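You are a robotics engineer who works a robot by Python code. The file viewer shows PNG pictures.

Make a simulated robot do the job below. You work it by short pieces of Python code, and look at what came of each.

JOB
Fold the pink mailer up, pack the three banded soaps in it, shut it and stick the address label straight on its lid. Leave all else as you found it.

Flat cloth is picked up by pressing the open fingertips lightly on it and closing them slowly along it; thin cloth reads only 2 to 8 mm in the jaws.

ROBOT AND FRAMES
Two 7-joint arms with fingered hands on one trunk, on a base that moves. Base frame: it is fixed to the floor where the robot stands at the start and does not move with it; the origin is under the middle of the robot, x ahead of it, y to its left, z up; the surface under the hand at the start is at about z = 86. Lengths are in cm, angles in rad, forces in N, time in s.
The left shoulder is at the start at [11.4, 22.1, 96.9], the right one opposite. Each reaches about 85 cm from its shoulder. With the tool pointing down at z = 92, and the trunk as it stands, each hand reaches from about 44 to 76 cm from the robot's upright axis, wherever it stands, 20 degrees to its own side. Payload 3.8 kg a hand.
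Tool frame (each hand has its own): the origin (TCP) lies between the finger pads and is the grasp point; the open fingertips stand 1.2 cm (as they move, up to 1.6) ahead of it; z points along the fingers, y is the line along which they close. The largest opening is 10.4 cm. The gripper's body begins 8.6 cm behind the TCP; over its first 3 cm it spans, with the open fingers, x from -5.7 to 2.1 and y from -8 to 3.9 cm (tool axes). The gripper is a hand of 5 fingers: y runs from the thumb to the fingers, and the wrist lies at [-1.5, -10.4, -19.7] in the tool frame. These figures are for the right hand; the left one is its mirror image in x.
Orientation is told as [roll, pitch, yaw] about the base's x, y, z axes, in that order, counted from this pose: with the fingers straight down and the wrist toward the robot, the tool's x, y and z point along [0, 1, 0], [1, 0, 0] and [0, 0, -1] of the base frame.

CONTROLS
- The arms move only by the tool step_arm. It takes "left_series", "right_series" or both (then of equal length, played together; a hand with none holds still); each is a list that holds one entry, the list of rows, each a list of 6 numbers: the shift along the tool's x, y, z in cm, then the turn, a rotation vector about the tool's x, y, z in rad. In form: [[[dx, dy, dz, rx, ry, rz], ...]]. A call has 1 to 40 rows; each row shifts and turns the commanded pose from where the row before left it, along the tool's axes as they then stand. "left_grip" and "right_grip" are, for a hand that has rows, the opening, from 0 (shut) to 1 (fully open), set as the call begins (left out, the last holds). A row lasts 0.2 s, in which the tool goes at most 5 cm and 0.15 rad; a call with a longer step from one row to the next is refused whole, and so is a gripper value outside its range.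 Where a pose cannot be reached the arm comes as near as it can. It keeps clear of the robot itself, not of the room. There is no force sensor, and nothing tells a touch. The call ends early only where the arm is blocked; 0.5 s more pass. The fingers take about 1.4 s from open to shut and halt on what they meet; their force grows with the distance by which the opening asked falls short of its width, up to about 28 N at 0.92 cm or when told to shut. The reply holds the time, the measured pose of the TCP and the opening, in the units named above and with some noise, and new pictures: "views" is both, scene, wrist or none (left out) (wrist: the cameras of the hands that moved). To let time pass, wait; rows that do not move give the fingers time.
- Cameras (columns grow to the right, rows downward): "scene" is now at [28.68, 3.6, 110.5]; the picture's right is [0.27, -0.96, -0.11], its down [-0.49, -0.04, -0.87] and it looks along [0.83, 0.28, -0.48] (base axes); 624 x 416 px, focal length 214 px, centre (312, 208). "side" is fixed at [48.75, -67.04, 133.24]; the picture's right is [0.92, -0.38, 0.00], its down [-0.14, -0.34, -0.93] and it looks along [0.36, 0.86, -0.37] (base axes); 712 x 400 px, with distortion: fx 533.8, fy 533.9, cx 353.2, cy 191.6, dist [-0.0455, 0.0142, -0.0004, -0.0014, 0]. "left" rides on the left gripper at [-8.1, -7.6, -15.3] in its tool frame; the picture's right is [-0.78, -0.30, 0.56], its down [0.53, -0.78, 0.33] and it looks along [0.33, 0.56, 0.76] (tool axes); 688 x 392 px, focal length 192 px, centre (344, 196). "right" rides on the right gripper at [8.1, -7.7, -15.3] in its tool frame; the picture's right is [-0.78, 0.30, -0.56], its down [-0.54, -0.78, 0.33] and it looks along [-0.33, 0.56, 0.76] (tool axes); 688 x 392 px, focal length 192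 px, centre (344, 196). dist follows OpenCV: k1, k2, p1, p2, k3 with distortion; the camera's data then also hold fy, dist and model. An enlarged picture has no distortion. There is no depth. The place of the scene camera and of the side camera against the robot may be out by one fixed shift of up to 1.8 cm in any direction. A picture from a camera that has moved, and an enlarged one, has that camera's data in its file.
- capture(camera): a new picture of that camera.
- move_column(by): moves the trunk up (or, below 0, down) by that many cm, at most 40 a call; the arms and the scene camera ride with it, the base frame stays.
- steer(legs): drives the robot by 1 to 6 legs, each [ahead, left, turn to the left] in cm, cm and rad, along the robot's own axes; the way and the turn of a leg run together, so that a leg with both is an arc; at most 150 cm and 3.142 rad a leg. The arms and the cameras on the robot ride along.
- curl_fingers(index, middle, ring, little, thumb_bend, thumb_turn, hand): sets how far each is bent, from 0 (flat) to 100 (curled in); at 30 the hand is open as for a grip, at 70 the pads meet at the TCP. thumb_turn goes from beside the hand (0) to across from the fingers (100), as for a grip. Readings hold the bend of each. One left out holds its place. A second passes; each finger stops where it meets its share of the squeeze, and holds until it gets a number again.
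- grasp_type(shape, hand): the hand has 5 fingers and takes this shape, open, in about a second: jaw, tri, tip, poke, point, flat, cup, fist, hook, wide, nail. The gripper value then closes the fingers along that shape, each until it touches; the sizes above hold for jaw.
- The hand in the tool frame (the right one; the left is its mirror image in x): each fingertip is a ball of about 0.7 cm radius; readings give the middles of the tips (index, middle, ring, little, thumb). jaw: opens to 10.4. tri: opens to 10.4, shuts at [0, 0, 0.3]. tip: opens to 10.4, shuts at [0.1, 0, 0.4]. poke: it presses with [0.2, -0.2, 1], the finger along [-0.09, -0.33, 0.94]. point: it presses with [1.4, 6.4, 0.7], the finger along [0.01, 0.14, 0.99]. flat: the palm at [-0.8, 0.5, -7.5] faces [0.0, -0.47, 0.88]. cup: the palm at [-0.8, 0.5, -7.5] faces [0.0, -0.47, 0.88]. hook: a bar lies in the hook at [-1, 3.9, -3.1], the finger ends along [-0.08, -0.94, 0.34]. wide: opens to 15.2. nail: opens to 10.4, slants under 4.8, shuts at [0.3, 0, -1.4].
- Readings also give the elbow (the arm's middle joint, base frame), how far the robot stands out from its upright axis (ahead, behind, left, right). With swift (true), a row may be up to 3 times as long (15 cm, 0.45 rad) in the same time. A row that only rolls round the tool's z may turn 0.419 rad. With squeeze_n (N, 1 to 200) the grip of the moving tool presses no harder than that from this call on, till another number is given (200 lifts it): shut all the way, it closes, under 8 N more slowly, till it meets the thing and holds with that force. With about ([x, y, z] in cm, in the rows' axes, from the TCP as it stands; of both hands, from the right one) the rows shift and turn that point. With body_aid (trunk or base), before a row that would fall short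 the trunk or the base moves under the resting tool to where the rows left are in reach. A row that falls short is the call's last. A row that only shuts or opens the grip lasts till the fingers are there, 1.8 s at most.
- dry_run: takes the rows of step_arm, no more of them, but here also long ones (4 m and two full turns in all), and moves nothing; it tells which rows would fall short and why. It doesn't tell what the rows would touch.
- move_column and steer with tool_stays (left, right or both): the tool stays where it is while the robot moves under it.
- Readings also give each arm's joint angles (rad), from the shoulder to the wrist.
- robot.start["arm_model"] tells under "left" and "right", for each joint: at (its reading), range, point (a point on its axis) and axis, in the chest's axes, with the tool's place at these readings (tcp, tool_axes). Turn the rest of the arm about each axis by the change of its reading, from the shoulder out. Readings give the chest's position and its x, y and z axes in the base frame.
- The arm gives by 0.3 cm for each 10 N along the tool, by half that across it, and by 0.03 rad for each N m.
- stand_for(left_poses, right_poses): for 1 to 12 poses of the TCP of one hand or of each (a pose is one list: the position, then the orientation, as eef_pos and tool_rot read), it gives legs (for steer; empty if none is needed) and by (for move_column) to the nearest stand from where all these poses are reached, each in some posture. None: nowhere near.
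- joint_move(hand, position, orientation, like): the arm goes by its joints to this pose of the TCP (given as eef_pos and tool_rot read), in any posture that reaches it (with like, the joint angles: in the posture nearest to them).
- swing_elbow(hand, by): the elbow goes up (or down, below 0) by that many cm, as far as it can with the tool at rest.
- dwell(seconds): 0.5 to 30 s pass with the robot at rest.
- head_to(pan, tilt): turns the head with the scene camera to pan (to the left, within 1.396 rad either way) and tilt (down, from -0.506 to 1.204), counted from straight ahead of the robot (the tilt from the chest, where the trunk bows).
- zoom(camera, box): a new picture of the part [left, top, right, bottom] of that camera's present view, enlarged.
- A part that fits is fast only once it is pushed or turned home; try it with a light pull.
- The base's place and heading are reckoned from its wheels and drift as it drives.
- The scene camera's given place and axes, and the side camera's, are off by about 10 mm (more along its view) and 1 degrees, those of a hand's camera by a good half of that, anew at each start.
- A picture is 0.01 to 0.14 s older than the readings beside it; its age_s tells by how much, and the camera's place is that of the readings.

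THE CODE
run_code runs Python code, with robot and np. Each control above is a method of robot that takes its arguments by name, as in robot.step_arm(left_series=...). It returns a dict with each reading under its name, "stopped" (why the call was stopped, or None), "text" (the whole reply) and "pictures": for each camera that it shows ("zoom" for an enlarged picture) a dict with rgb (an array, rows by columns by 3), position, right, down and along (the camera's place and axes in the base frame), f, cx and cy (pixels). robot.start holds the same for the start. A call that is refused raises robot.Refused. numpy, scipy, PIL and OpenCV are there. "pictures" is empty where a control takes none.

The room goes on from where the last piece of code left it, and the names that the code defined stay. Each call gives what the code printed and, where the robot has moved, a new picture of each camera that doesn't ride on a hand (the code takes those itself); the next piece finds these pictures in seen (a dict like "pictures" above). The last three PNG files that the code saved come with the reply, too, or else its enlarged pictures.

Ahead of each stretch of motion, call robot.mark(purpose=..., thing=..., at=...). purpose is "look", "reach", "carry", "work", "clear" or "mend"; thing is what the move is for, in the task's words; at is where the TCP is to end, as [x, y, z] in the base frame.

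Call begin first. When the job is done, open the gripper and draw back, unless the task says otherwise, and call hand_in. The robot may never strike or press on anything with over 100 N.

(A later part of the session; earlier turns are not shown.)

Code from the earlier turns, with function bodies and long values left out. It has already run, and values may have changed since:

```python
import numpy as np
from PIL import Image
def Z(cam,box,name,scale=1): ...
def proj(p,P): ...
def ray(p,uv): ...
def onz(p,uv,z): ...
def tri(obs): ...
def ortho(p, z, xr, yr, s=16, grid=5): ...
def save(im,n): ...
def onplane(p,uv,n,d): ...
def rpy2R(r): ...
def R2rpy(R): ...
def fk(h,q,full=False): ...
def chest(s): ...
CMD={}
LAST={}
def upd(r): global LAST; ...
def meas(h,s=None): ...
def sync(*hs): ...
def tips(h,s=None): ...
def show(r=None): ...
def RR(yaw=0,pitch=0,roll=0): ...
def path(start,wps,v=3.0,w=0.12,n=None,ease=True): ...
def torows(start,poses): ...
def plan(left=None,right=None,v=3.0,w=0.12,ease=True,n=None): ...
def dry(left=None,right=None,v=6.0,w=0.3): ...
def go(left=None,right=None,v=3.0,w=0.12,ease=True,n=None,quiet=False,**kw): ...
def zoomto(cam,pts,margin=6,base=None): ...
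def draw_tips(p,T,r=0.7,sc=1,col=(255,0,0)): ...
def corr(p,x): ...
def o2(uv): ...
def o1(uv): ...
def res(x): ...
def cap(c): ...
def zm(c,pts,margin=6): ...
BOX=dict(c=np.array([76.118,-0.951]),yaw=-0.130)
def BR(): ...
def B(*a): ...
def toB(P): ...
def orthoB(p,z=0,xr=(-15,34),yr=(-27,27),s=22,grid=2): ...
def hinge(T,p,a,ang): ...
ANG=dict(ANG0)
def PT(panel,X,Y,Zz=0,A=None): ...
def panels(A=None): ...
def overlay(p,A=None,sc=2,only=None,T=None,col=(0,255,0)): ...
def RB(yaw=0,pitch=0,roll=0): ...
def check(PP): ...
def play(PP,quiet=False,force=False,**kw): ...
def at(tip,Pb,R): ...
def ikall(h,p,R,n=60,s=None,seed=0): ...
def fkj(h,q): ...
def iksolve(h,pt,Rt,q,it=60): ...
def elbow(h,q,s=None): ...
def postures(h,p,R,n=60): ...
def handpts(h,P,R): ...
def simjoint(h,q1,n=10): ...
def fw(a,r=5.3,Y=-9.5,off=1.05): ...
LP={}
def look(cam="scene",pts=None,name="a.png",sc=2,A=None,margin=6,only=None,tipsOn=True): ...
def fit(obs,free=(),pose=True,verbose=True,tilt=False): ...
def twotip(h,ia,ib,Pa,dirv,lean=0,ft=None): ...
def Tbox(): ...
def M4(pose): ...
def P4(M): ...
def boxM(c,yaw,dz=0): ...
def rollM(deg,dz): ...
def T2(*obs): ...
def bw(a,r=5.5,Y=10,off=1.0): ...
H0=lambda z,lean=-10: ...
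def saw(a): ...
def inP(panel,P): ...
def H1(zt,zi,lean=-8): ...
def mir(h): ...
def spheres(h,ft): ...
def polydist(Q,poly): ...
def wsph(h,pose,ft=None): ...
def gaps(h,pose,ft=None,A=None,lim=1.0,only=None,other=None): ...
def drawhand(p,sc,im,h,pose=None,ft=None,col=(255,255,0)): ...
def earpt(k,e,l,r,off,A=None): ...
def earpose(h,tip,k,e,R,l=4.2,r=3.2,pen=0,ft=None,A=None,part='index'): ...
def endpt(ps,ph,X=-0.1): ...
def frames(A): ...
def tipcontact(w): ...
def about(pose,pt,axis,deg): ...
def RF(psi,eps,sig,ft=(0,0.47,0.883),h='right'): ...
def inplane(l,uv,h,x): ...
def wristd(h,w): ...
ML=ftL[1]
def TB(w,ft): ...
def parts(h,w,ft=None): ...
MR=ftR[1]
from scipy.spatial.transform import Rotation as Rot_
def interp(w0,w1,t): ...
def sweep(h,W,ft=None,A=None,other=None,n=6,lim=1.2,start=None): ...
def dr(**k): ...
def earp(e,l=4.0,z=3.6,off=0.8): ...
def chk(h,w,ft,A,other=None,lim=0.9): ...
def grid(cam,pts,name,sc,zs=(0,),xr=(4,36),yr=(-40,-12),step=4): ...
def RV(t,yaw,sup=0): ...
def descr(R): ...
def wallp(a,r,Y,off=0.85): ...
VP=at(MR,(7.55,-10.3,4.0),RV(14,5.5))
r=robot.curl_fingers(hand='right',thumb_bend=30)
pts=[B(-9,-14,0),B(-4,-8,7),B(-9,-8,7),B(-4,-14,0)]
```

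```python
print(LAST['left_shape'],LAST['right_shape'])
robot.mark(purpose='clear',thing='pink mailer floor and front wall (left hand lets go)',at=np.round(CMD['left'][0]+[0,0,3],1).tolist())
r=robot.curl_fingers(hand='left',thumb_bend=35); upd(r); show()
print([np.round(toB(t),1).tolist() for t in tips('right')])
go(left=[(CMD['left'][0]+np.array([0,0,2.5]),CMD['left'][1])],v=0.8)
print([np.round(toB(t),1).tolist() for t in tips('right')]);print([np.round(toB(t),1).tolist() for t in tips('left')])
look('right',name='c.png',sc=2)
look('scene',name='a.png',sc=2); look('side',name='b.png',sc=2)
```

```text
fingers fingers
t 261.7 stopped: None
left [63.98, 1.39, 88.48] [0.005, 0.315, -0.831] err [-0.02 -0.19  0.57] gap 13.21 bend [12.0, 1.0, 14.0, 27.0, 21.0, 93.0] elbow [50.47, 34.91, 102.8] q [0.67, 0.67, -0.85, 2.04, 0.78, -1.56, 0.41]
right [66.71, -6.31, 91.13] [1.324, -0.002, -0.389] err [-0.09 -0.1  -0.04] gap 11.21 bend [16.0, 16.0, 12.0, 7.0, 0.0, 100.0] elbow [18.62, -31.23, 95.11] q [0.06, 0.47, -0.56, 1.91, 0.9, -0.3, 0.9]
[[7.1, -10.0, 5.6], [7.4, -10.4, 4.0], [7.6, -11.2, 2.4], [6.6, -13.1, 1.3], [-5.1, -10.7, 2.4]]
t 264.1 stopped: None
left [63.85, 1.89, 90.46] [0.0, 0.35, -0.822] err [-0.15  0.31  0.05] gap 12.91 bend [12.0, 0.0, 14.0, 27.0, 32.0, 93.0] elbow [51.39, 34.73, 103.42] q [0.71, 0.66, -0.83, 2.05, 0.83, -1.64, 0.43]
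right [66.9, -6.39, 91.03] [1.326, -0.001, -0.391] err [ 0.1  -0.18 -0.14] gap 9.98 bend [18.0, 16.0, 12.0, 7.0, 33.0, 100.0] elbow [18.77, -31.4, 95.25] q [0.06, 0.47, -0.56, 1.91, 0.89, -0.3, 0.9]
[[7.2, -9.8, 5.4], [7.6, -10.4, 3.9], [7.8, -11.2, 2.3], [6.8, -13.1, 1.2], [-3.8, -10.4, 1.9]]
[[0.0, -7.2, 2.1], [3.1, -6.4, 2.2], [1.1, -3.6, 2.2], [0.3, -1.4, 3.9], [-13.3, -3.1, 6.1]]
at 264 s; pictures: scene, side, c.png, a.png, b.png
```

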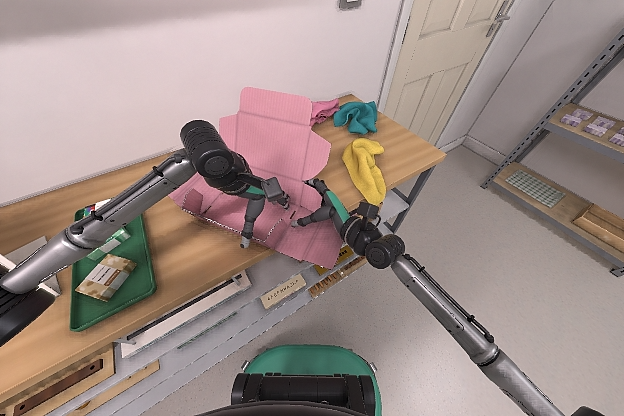

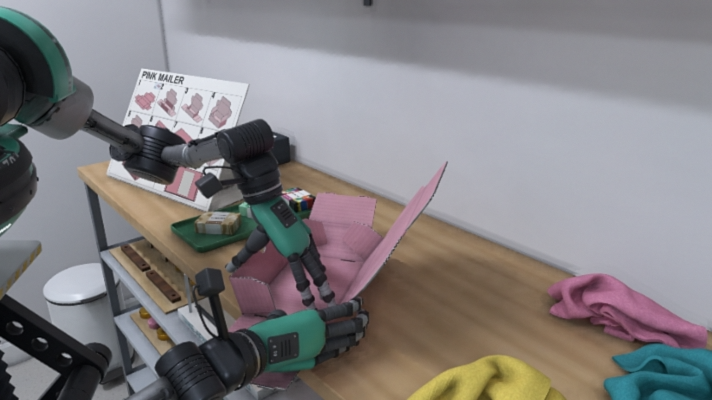

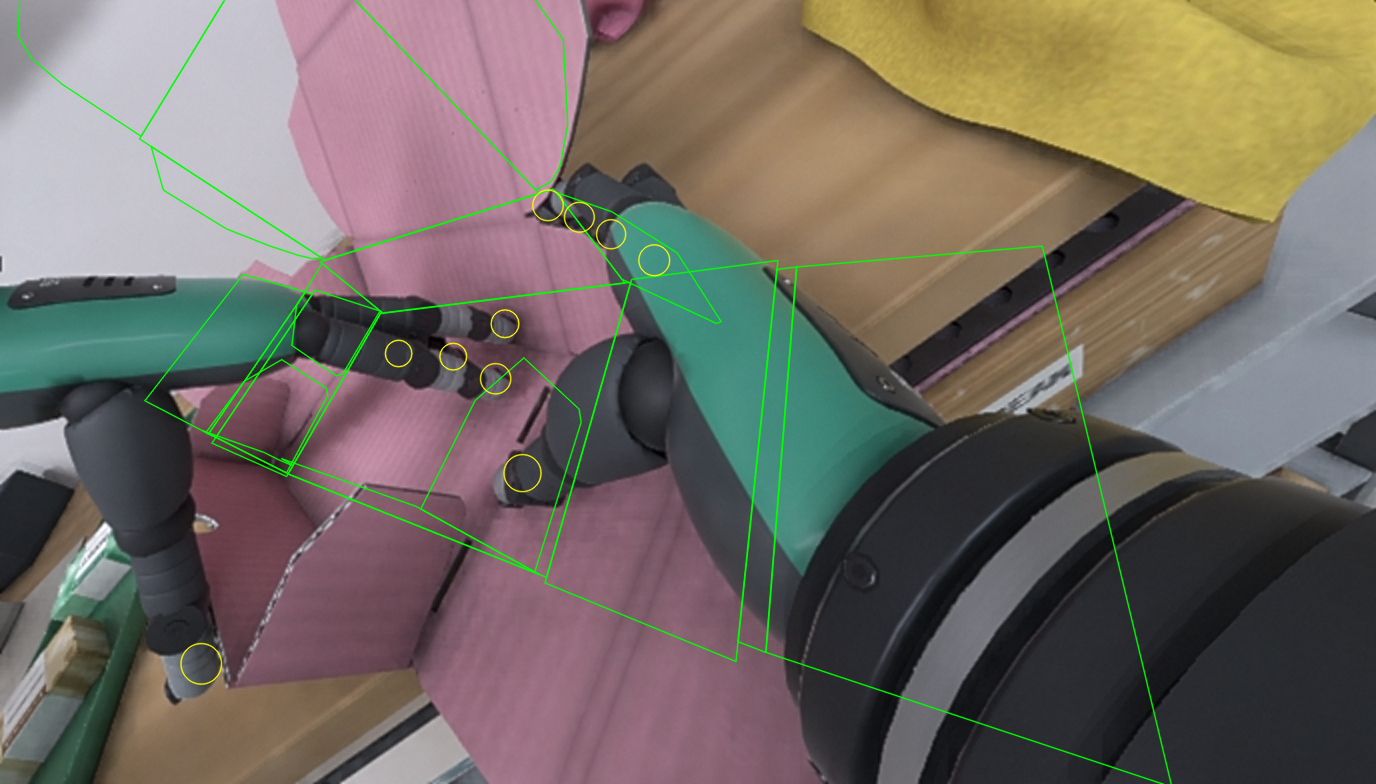

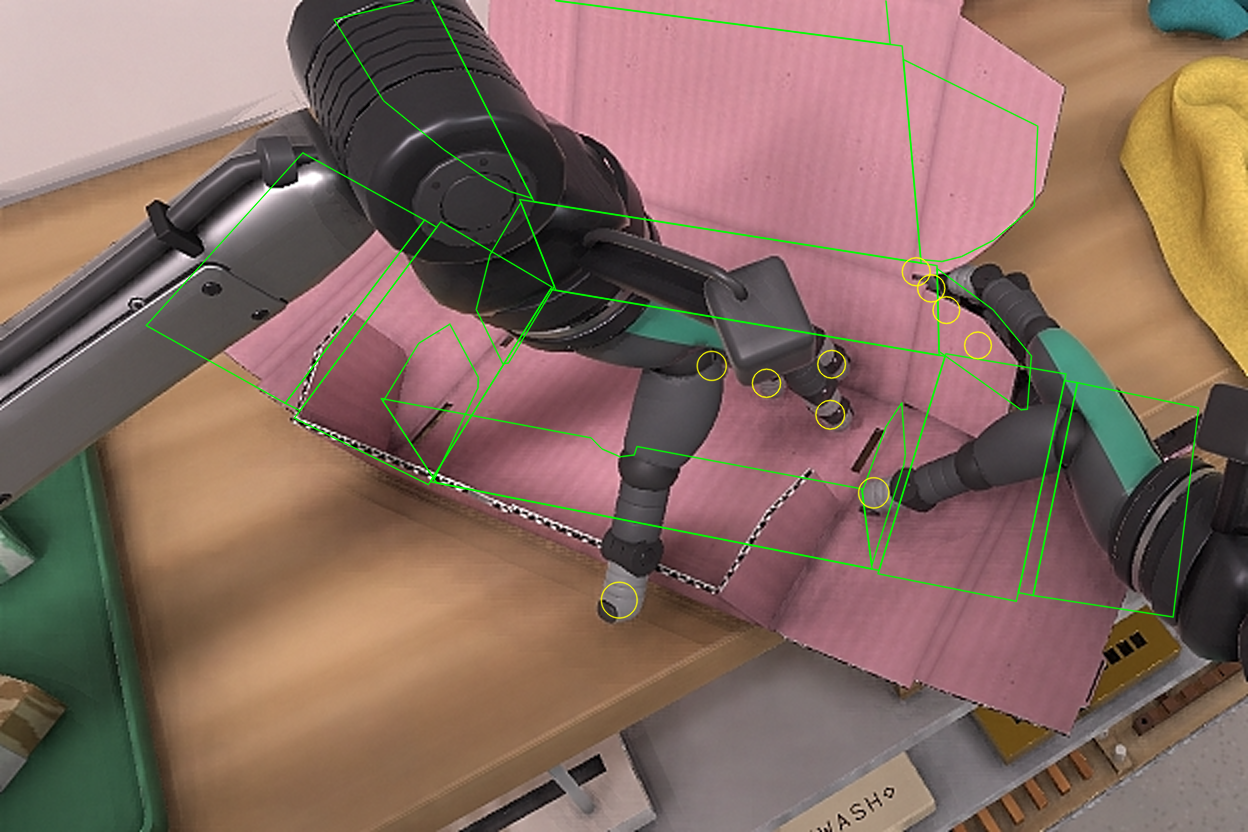

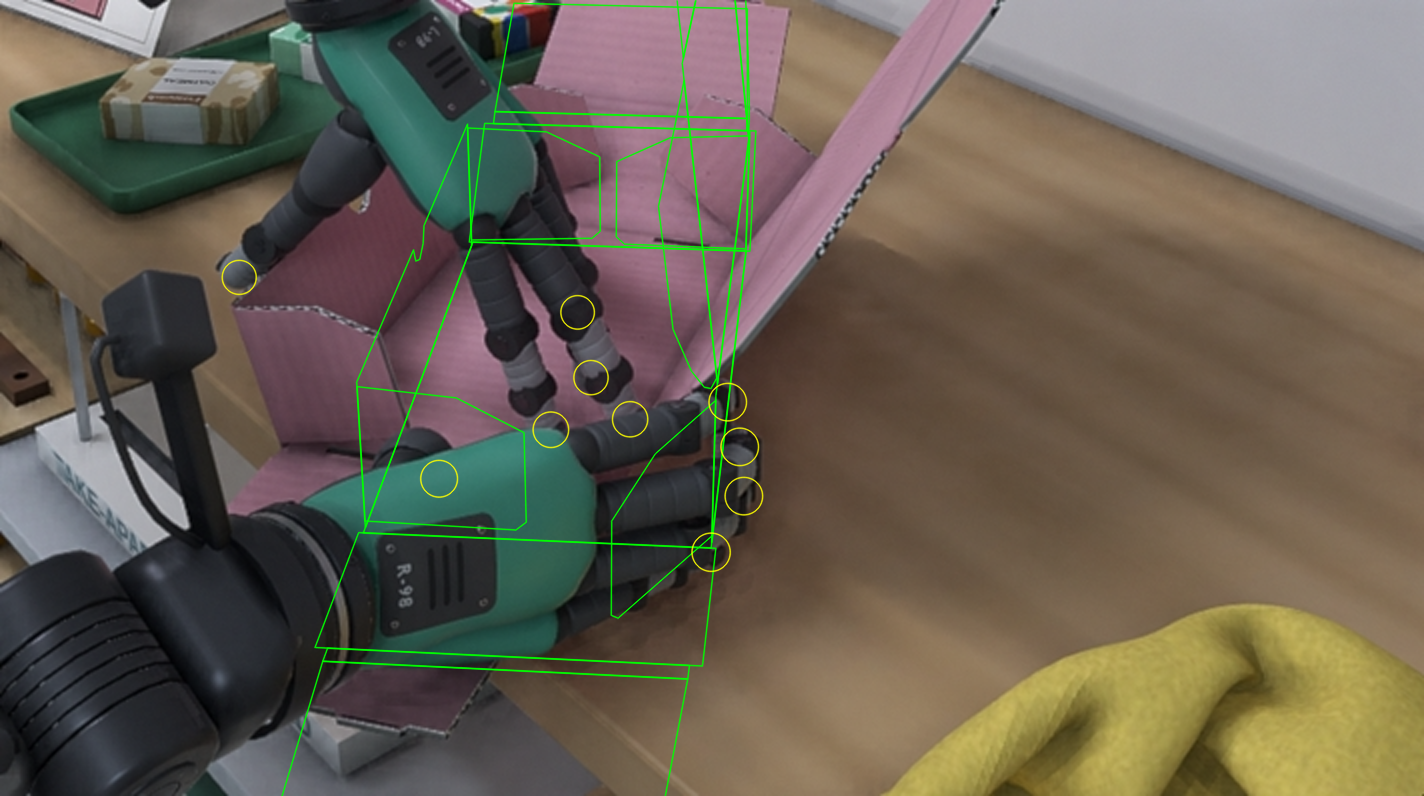

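```python
print(LAST['right_fingertips'],LAST['right_bend'],LAST['left_fingertips'])
old=(dict(BOX),dict(ANG))
ANG.update(F=65,Bk=55,eFR=88,eBR=35)
fit([('a',(866,450),'base',3.5,-10.66),('a',(433,420),'base',-3.5,10.66),('a',(1070,733),'iR',-6.05,-24.78),('a',(913,686),'oR',-6.8,-17.8),('a',(718,593),'eFR',-12.9,-11),('a',(294,417),'eFL',-12.9,11),('a',(810,470),'eFR',-11.3,-17.2),('a',(346,316),'eFL',-11.3,17.2),
  ('a',(1063,88),'wR',23.4,-15.75),('a',(962,15),'wR',25.35,-10.2),('b',(234,307),'eFR',-12.9,-11),('b',(378,333),'eFR',-11.3,-17.2),('b',(790,10),'iL',6.05,24.78),('b',(448,733),'iR',6.05,-24.78),('b',(305,718),'iR',-6.05,-24.78),('b',(585,97),'eFL',-11.3,17.2),('b',(822,255),'wR',23.4,-15.75),('b',(682,242),'base',3.5,10.66),('b',(350,455),'base',-3.5,-10.66),('b',(815,155),'eBL',12.9,11)],
  free=('F','Bk','lid','eFR','eFL','oL'),tilt=True)
print(ANG)
look('right',name='c.png',sc=2)
look('scene',name='a.png',sc=2); look('side',name='b.png',sc=2)
```

```text
[[0.59, 7.87, -1.09], [-1.05, 8.29, -1.35], [-2.84, 8.42, -1.66], [-4.35, 7.16, -3.16], [-2.69, -3.08, 0.16]] [18.0, 16.0, 12.0, 7.0, 33.0, 100.0] [[-0.83, 8.23, -0.98], [0.97, 10.64, -1.92], [2.95, 8.06, -1.04], [4.79, 6.07, -2.12], [-1.37, -6.22, 0.08]]
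BOX [71.91  4.64] -0.6506 {'F': 69.3, 'Bk': 59.4, 'lid': -2.2, 'eFR': 84.3, 'eFL': 75.4, 'oL': 33.0} res [0.43 0.43 0.81 0.66 0.27 0.46 0.23 0.36 0.44 0.51 1.05 0.6  0.02 1.78 5.16 0.7  0.41 0.35 1.52 0.38]
{'F': np.float64(69.28863072392409), 'Bk': np.float64(59.392801542058734), 'eFL': np.float64(75.39235353633508), 'eFR': np.float64(84.26226479550265), 'eBL': np.float64(92.11585102735468), 'eBR': 35, 'oL': np.float64(32.98494757570358), 'oR': 0, 'sL': 0.5, 'sR': 0, 'iL': 0.5, 'iR': 0, 'lid': np.float64(-2.2494584216269775), 'wL': 0, 'wR': np.float64(5.71928967769016), 'flap': 0, 'roll': 0, 'pitch': 0, 'dz': 0, 'tip': 0}
at 264 s; pictures: c.png, a.png, b.png
```

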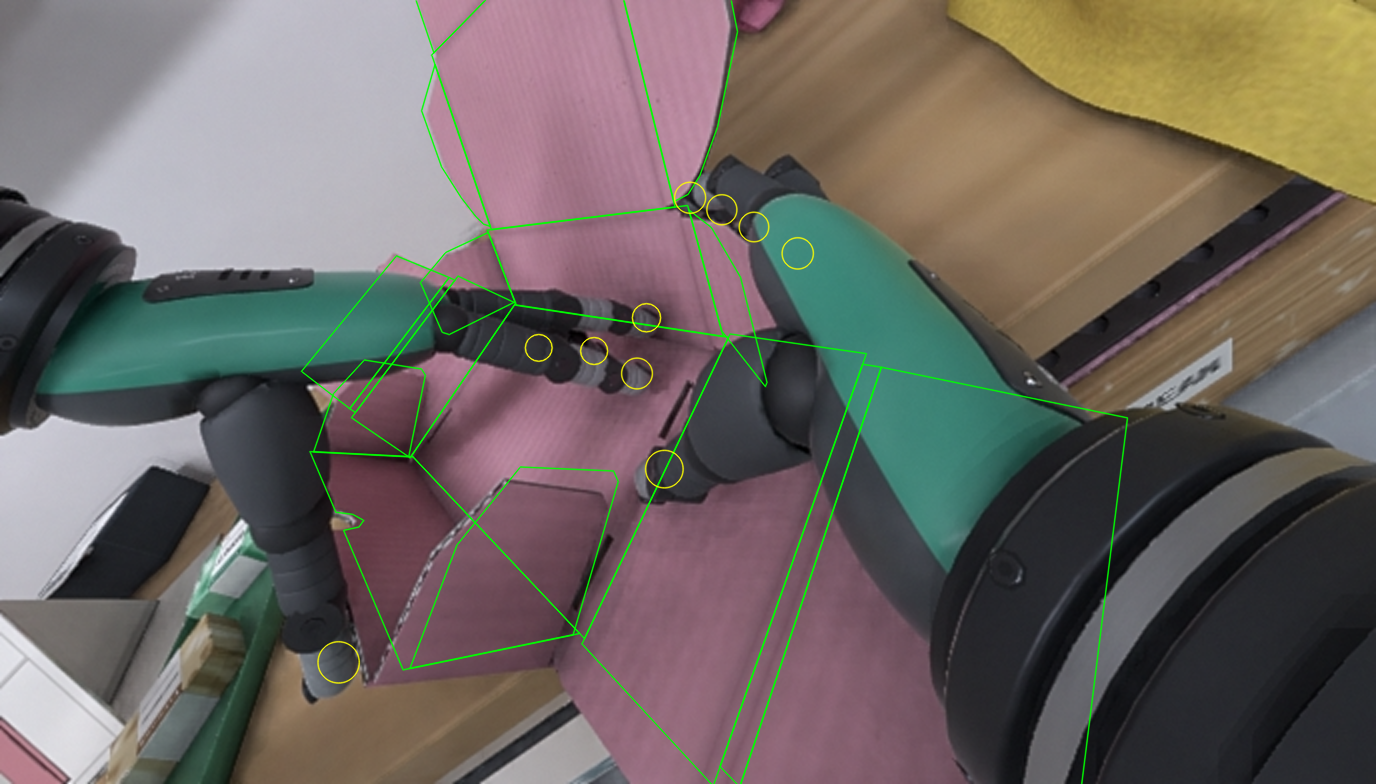

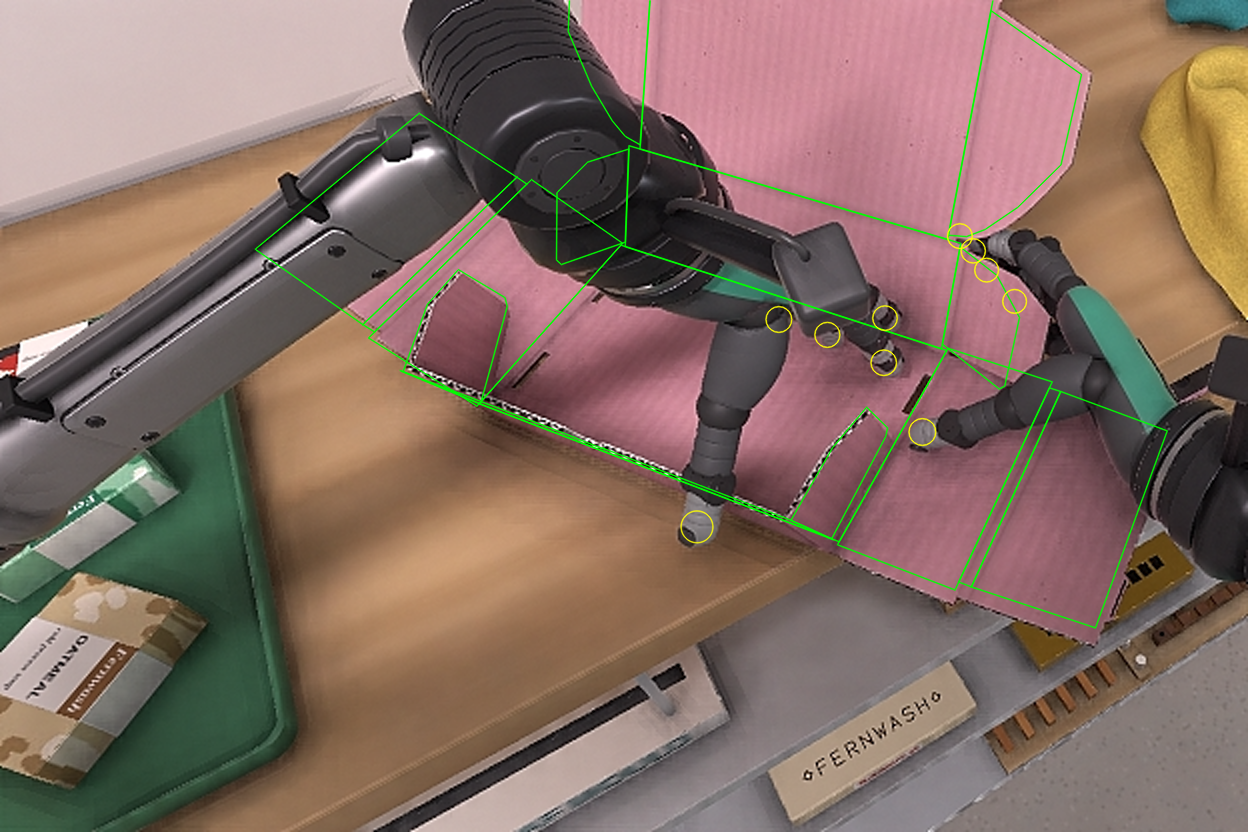

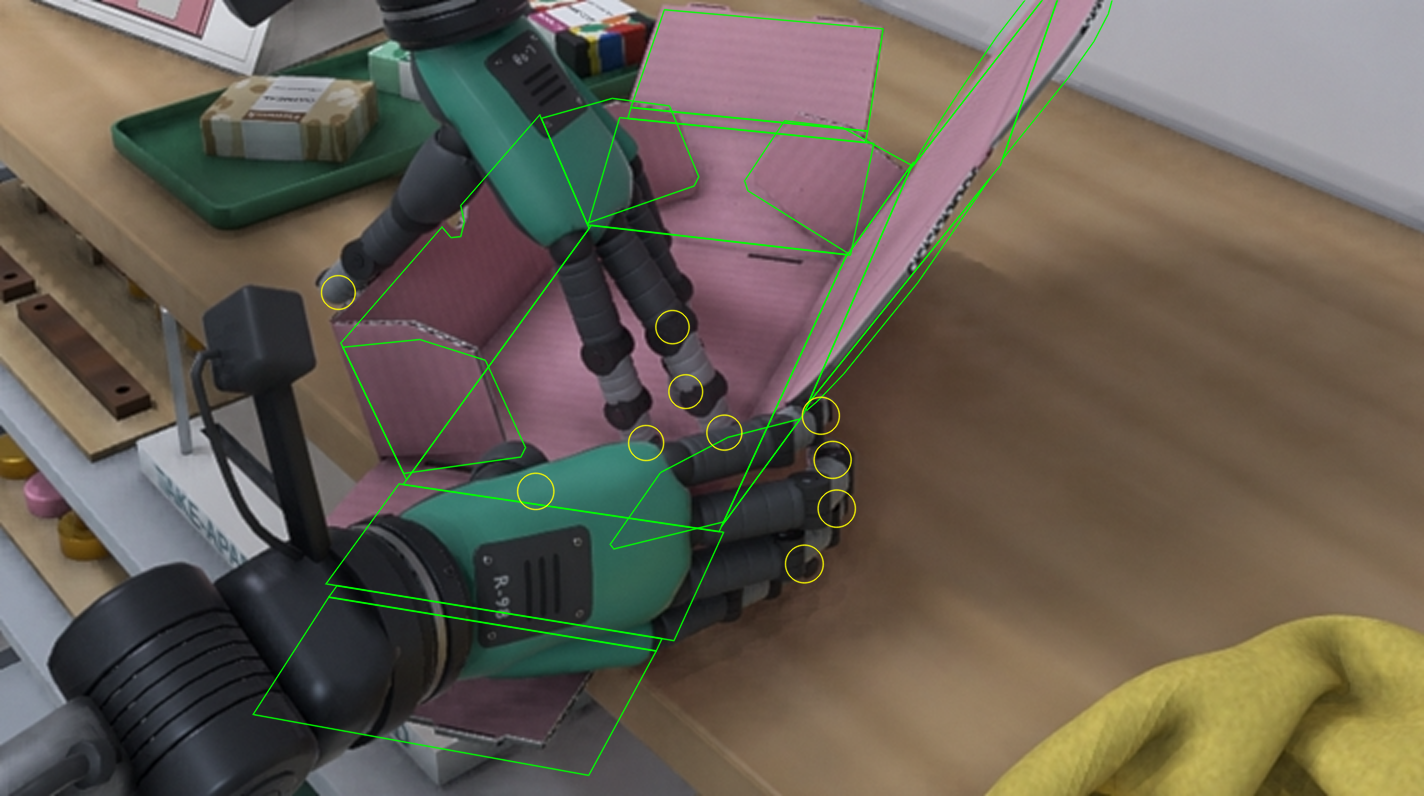

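```python
a_=LP['a']; b_=LP['b']
fit([('a',(917,393),'base',3.5,-10.66),('a',(532,368),'base',-3.5,10.66),('a',(1097,645),'iR',-6.05,-24.78),('a',(957,602),'oR',-6.8,-17.8),('a',(785,520),'eFR',-12.9,-11),('a',(408,366),'eFL',-12.9,11),('a',(867,410),'eFR',-11.3,-17.2),('a',(458,272),'eFL',-11.3,17.2),
  ('a',(1091,73),'wR',23.4,-15.75),('b',(331,322),'eFR',-12.9,-11),('b',(477,348),'eFR',-11.3,-17.2),('b',(884,27),'iL',6.05,24.78),('b',(664,5),'iL',-6.05,24.78),('b',(545,745),'iR',6.05,-24.78),('b',(676,112),'eFL',-11.3,17.2),('b',(912,268),'wR',23.4,-15.75),('b',(775,259),'base',3.5,10.66),('b',(908,170),'eBL',12.9,11),('b',(380,460),'base',-6.62,-11.33)],
  free=('F','Bk','lid','eFR','eFL','oL','oR','roll','pitch','dz'))
print([np.round(toB(t),1).tolist() for t in tips('right')]);print([np.round(toB(t),1).tolist() for t in tips('left')])
look('right',name='c.png',sc=2)
look('scene',name='a.png',sc=2); look('side',name='b.png',sc=2)
```

```text
BOX [71.18  4.41] -0.6831 {'F': 73.5, 'Bk': 58.8, 'lid': -6.4, 'eFR': 84.5, 'eFL': 68.2, 'oL': 38.3, 'oR': 0.2, 'roll': -2.3, 'pitch': 0.1, 'dz': 0.5} res [0.06 0.09 0.14 0.25 0.18 0.04 0.16 0.1  0.26 0.08 0.17 0.07 0.04 0.16 0.06 0.19 0.05 0.08 0.32]
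[[11.3, -9.7, 5.4], [11.9, -10.2, 3.9], [12.2, -10.9, 2.3], [11.5, -13.0, 1.2], [0.7, -12.4, 1.9]]
[[3.8, -8.5, 2.1], [6.6, -7.1, 2.2], [4.2, -4.8, 2.2], [2.9, -2.7, 3.9], [-10.1, -7.1, 6.1]]
at 264 s; pictures: c.png, a.png, b.png
```

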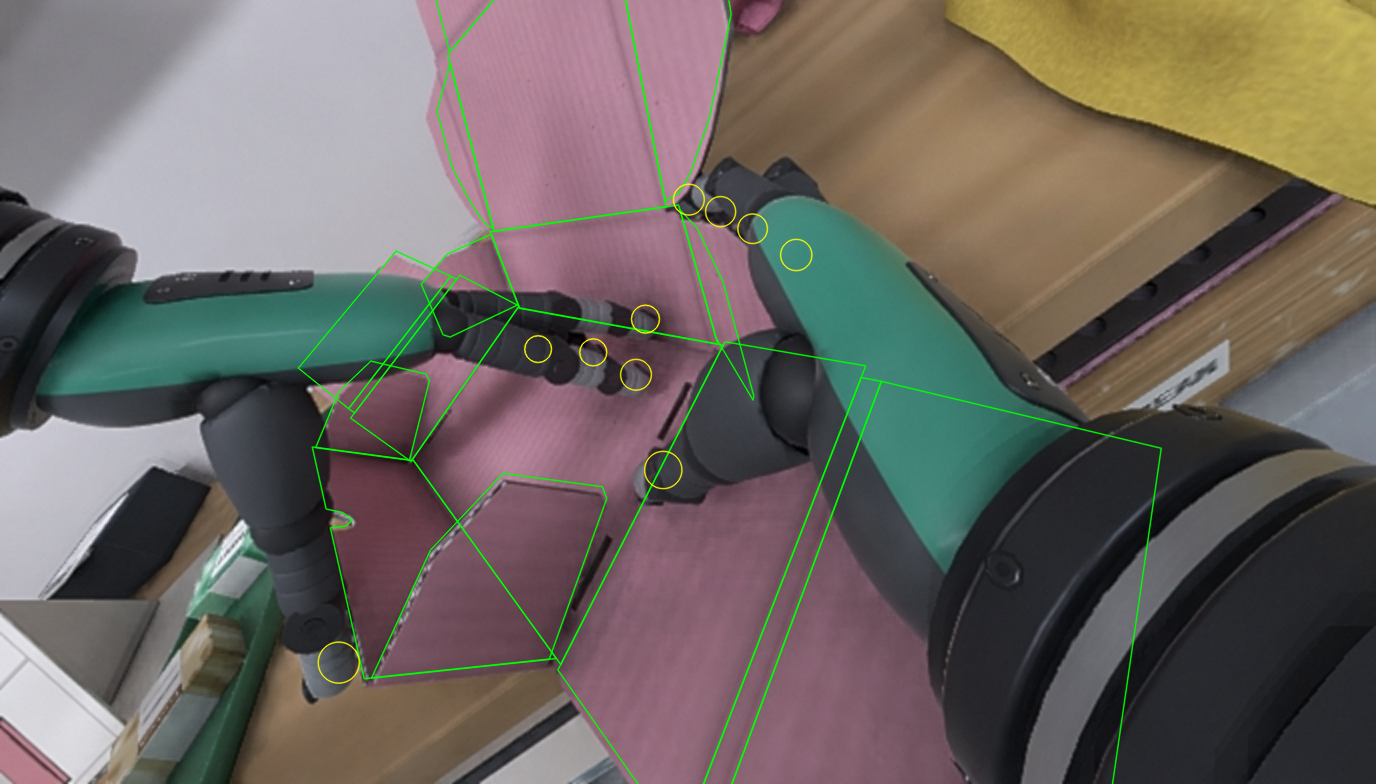

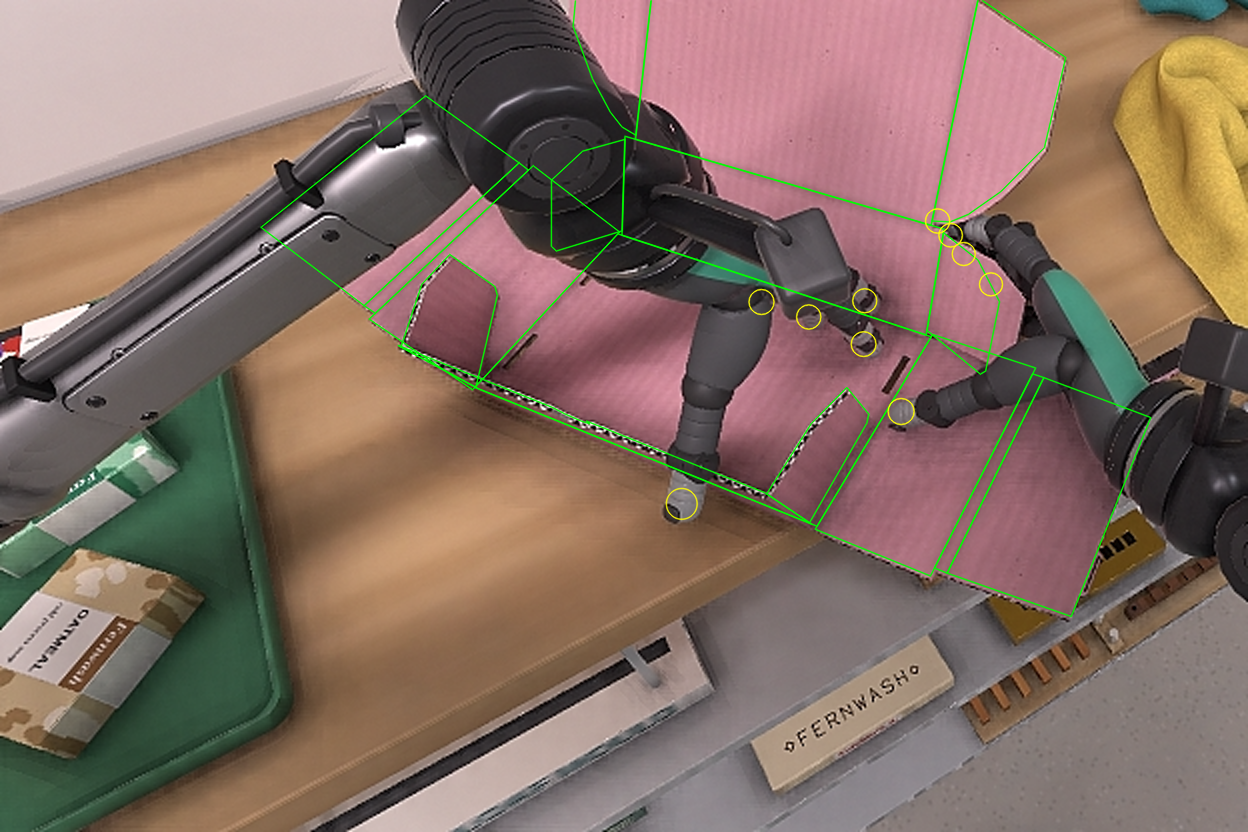

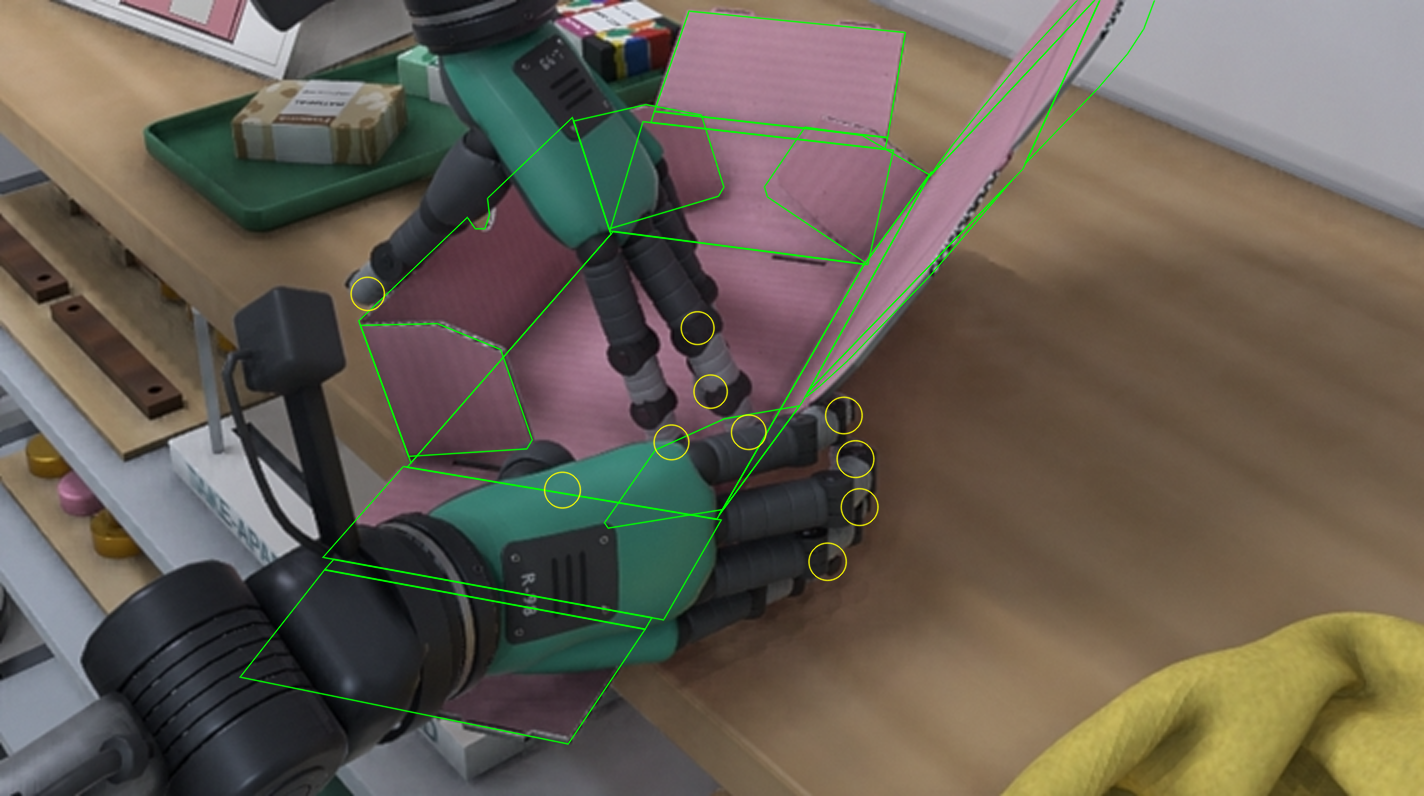

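```python
ANG.update(roll=0,pitch=0,dz=0,oR=0,eBR=15)
ftRn=np.array(LAST['right_fingertips']); ftLn=np.array(LAST['left_fingertips'])
SBY=lambda: at(MR,(10.8,-10.0,2.7),RF(84,22,30))
HOLD=lambda z: at(ML,(3.8,-4.3,z),RB(-12,20,0))
chk('right',SBY(),ftRn,ANG,('left',HOLD(0.6)),lim=0.8); chk('left',HOLD(2.2),ftLn,ANG,lim=0.8); chk('left',HOLD(0.6),ftLn,ANG,lim=0.8)
robot.mark(purpose='mend',thing='pink mailer (lay it flat, hold its floor again)',at=np.round(HOLD(0)[0],1).tolist())
go(right=[SBY()],left=[HOLD(2.6)],v=1.2,w=0.1,quiet=True)
go(left=[HOLD(0.1)],v=1.0)
print([np.round(toB(t),1).tolist() for t in tips('right')]);print([np.round(toB(t),1).tolist() for t in tips('left')])
look('scene',name='a.png',sc=2); look('side',name='b.png',sc=2)
```

```text
[[11.2, -9.4, 4.3], [10.8, -10.0, 2.8], [10.0, -10.8, 1.3], [8.7, -12.8, 1.0], [0.5, -11.2, 8.0]] 39.1
     {'Bk:index': 0.31, 'lid:index': 0.51, 'eBR:middle': 0.34, 'eBR:ring': -0.65, 'eBR:little': -0.95, 'eBR:index': 0.37, 'wR:index': 0.05, 'bench:little': 0.66, 'other thumb/index': 4.5}
[[0.9, -5.6, 2.1], [3.8, -4.4, 2.1], [1.6, -1.9, 2.2], [0.5, 0.2, 3.9], [-12.8, -3.3, 6.0]] 36.7
     {}
[[0.9, -5.6, 0.5], [3.8, -4.4, 0.5], [1.6, -1.9, 0.6], [0.5, 0.2, 2.3], [-12.8, -3.3, 4.4]] 37.1
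     {'base:middle': -0.08, 'base:ring': -0.02, 'base:index': -0.14, 'bench:middle': 0.2, 'bench:ring': 0.26, 'bench:index': 0.14}
t 267.5 stopped: None
left [63.8, 6.43, 88.68] [0.004, 0.333, -0.89] err [-0.1   0.17  0.37] gap 12.35 bend [12.0, 0.0, 14.0, 27.0, 33.0, 92.0] elbow [49.02, 39.38, 104.47] q [0.6, 0.82, -0.77, 2.11, 0.87, -1.52, 0.31]
right [68.19, -6.01, 94.77] [1.435, 0.622, -0.446] err [-0.06  0.09  0.01] gap 9.98 bend [18.0, 16.0, 12.0, 7.0, 33.0, 100.0] elbow [21.26, -25.58, 92.9] q [0.08, 0.22, -0.36, 2.0, 0.75, -0.92, 1.48]
[[11.0, -9.4, 4.4], [10.7, -9.9, 2.8], [9.9, -10.7, 1.3], [8.6, -12.8, 1.0], [0.4, -11.1, 8.0]]
[[0.8, -5.6, 0.5], [3.7, -4.2, 0.7], [1.4, -1.8, 0.6], [0.3, 0.3, 2.3], [-12.6, -3.8, 3.8]]
at 267 s; pictures: scene, side, a.png, b.png
```

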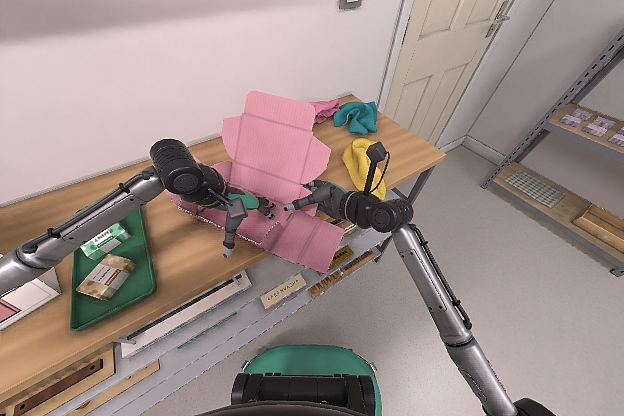

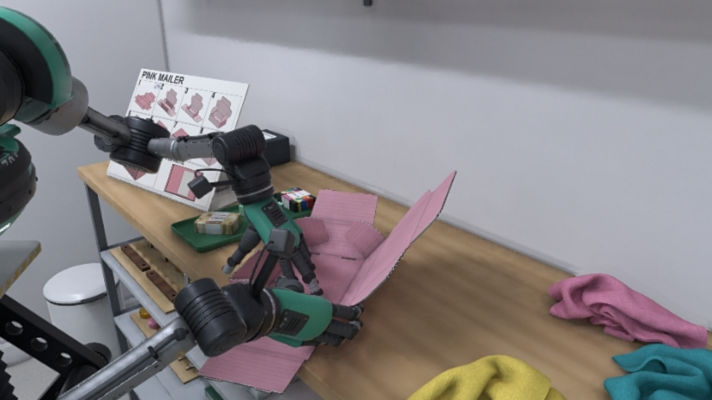

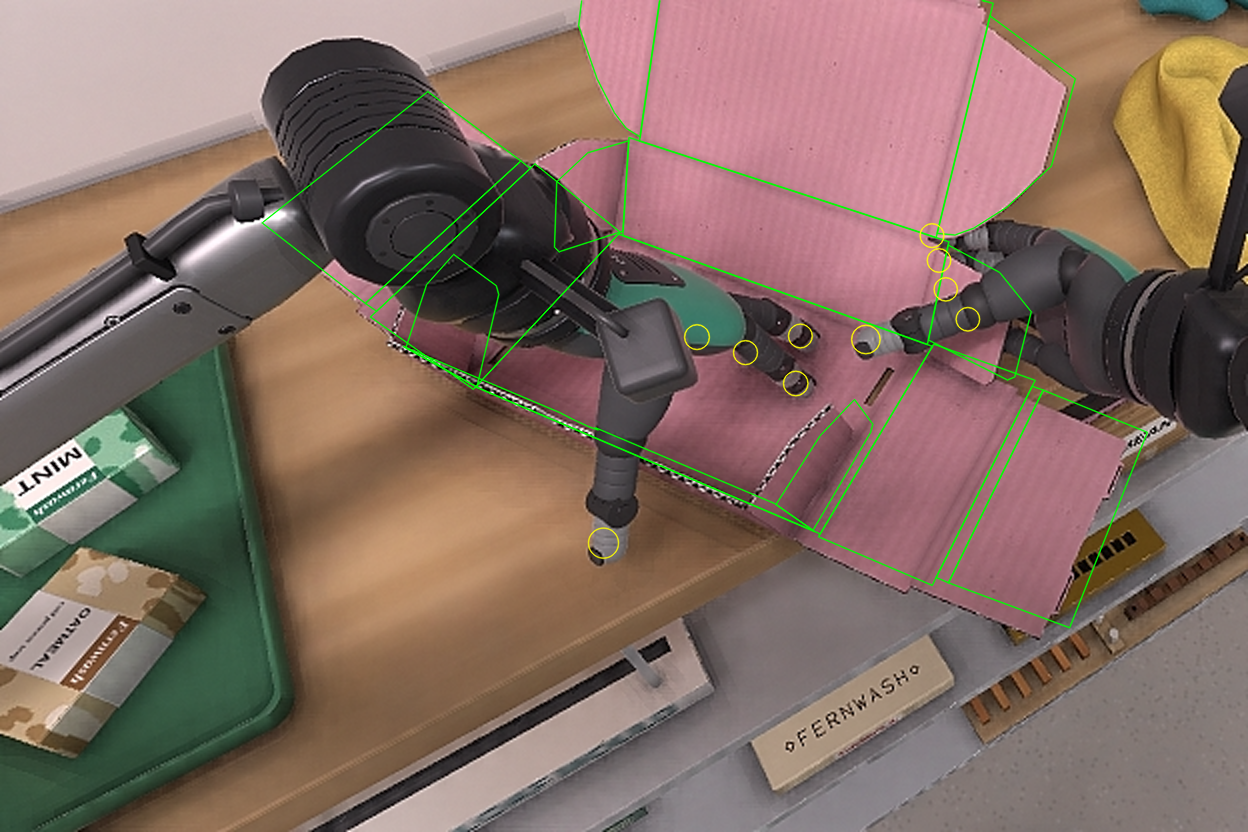

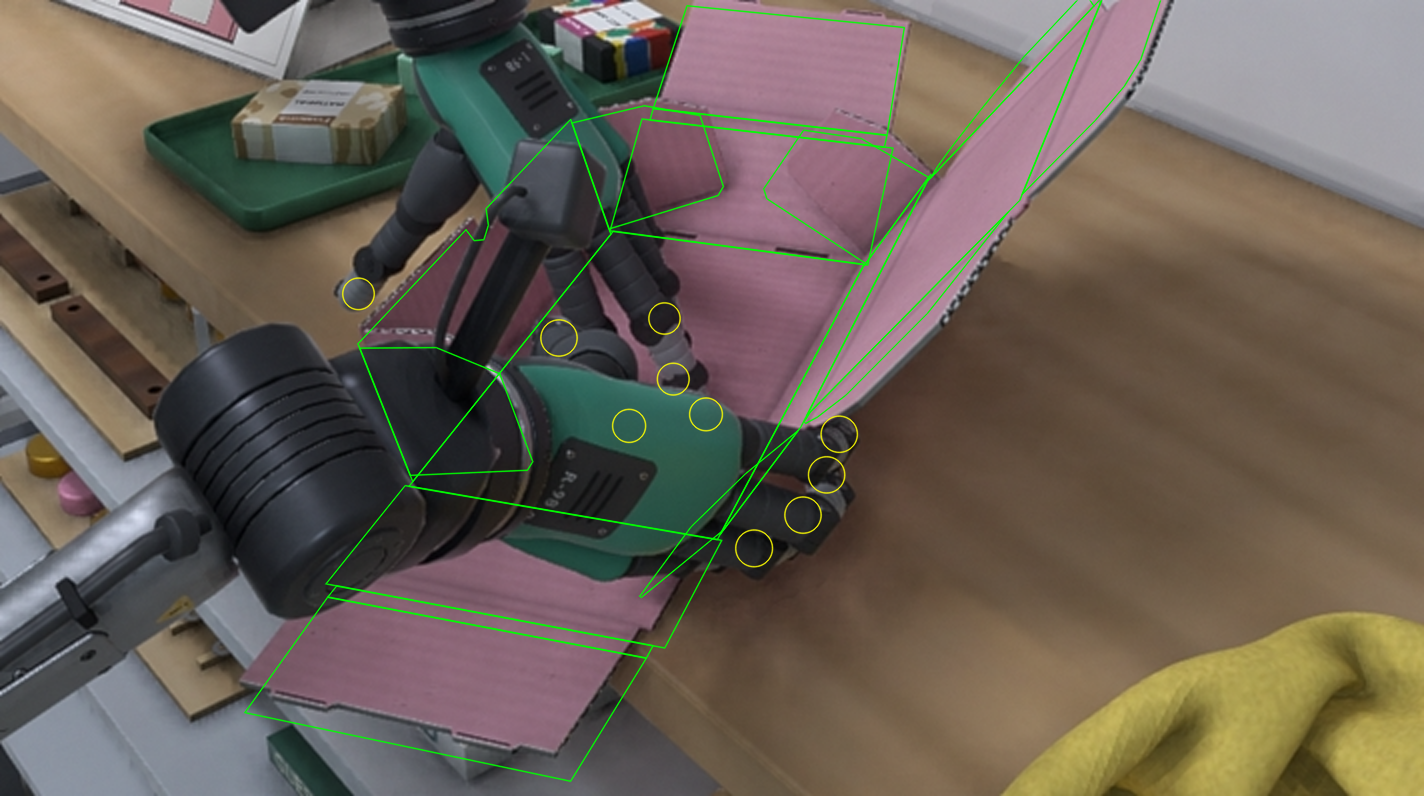

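```python
fit([('a',(880,387),'base',3.5,-10.66),('a',(1040,635),'iR',-6.05,-24.78),('a',(1121,439),'iR',6.05,-24.78),('a',(908,593),'oR',-6.8,-17.8),('a',(748,507),'eFR',-12.9,-11),('a',(390,343),'eFL',-12.9,11),('a',(830,407),'eFR',-11.3,-17.2),
  ('a',(1066,87),'wR',23.4,-15.75),('b',(361,332),'eFR',-12.9,-11),('b',(908,22),'iL',6.05,24.78),('b',(556,750),'iR',6.05,-24.78),('b',(241,682),'iR',-6.05,-24.78),('b',(706,107),'eFL',-11.3,17.2),('b',(945,323),'wR',23.4,-15.75),('b',(802,252),'base',3.5,10.66),('b',(930,175),'eBL',12.9,11),('b',(788,168),'eBL',7.3,17.2),('a',(990,383),'eBR',7.3,-17.2)],
  free=('F','Bk','lid','eFR','eFL','oL','eBL','eBR'))
def rigid(pose,c0,y0,c1,y1):
    Rz=Rot_.from_euler('z',y1-y0).as_matrix()
    return (np.r_[c1,0]+Rz@(pose[0]-np.r_[c0,0]), Rz@pose[1])
c0=BOX['c'].copy(); y0=float(BOX['yaw']); c1=np.array([74.5,4.2]); y1=-0.35
WLr=[rigid(CMD['left'],c0,y0,c0+(c1-c0)*t,y0+(y1-y0)*t) for t in (0.33,0.66,1)]
WRr=[rigid(CMD['right'],c0,y0,c0+(c1-c0)*t,y0+(y1-y0)*t) for t in (0.33,0.66,1)]
robot.mark(purpose='mend',thing='pink mailer (turn it back from the bench edge)',at=np.round(WLr[-1][0],1).tolist())
go(left=WLr,right=WRr,v=1.0,w=0.05)
BOX['c']=c1; BOX['yaw']=y1
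look('scene',name='a.png',sc=2); look('side',name='b.png',sc=2)
```

```text
BOX [71.49  5.42] -0.7052 {'F': 73.7, 'Bk': 57.7, 'lid': -12.5, 'eFR': 83.0, 'eFL': 68.4, 'oL': 38.2, 'eBL': 71.7, 'eBR': 19.2} res [0.16 0.02 0.32 0.25 0.1  0.2  0.21 0.12 0.08 0.07 0.25 0.17 0.06 0.19 0.08 0.19 0.27 0.02]
t 269.8 stopped: None
left [66.86, 2.48, 88.55] [0.002, 0.333, -0.539] err [-0.23  0.13  0.24] gap 12.5 bend [12.0, 0.0, 13.0, 26.0, 33.0, 98.0] elbow [50.88, 34.39, 102.58] q [0.67, 0.64, -0.8, 1.97, 0.71, -1.62, 0.62]
right [75.45, -7.8, 94.79] [1.438, 0.625, -0.09] err [-0.01 -0.07  0.03] gap 9.99 bend [18.0, 16.0, 12.0, 7.0, 33.0, 100.0] elbow [33.25, -28.06, 97.35] q [0.54, 0.2, -0.37, 1.42, 1.26, -1.12, 1.0]
at 270 s; pictures: scene, side, a.png, b.png
```

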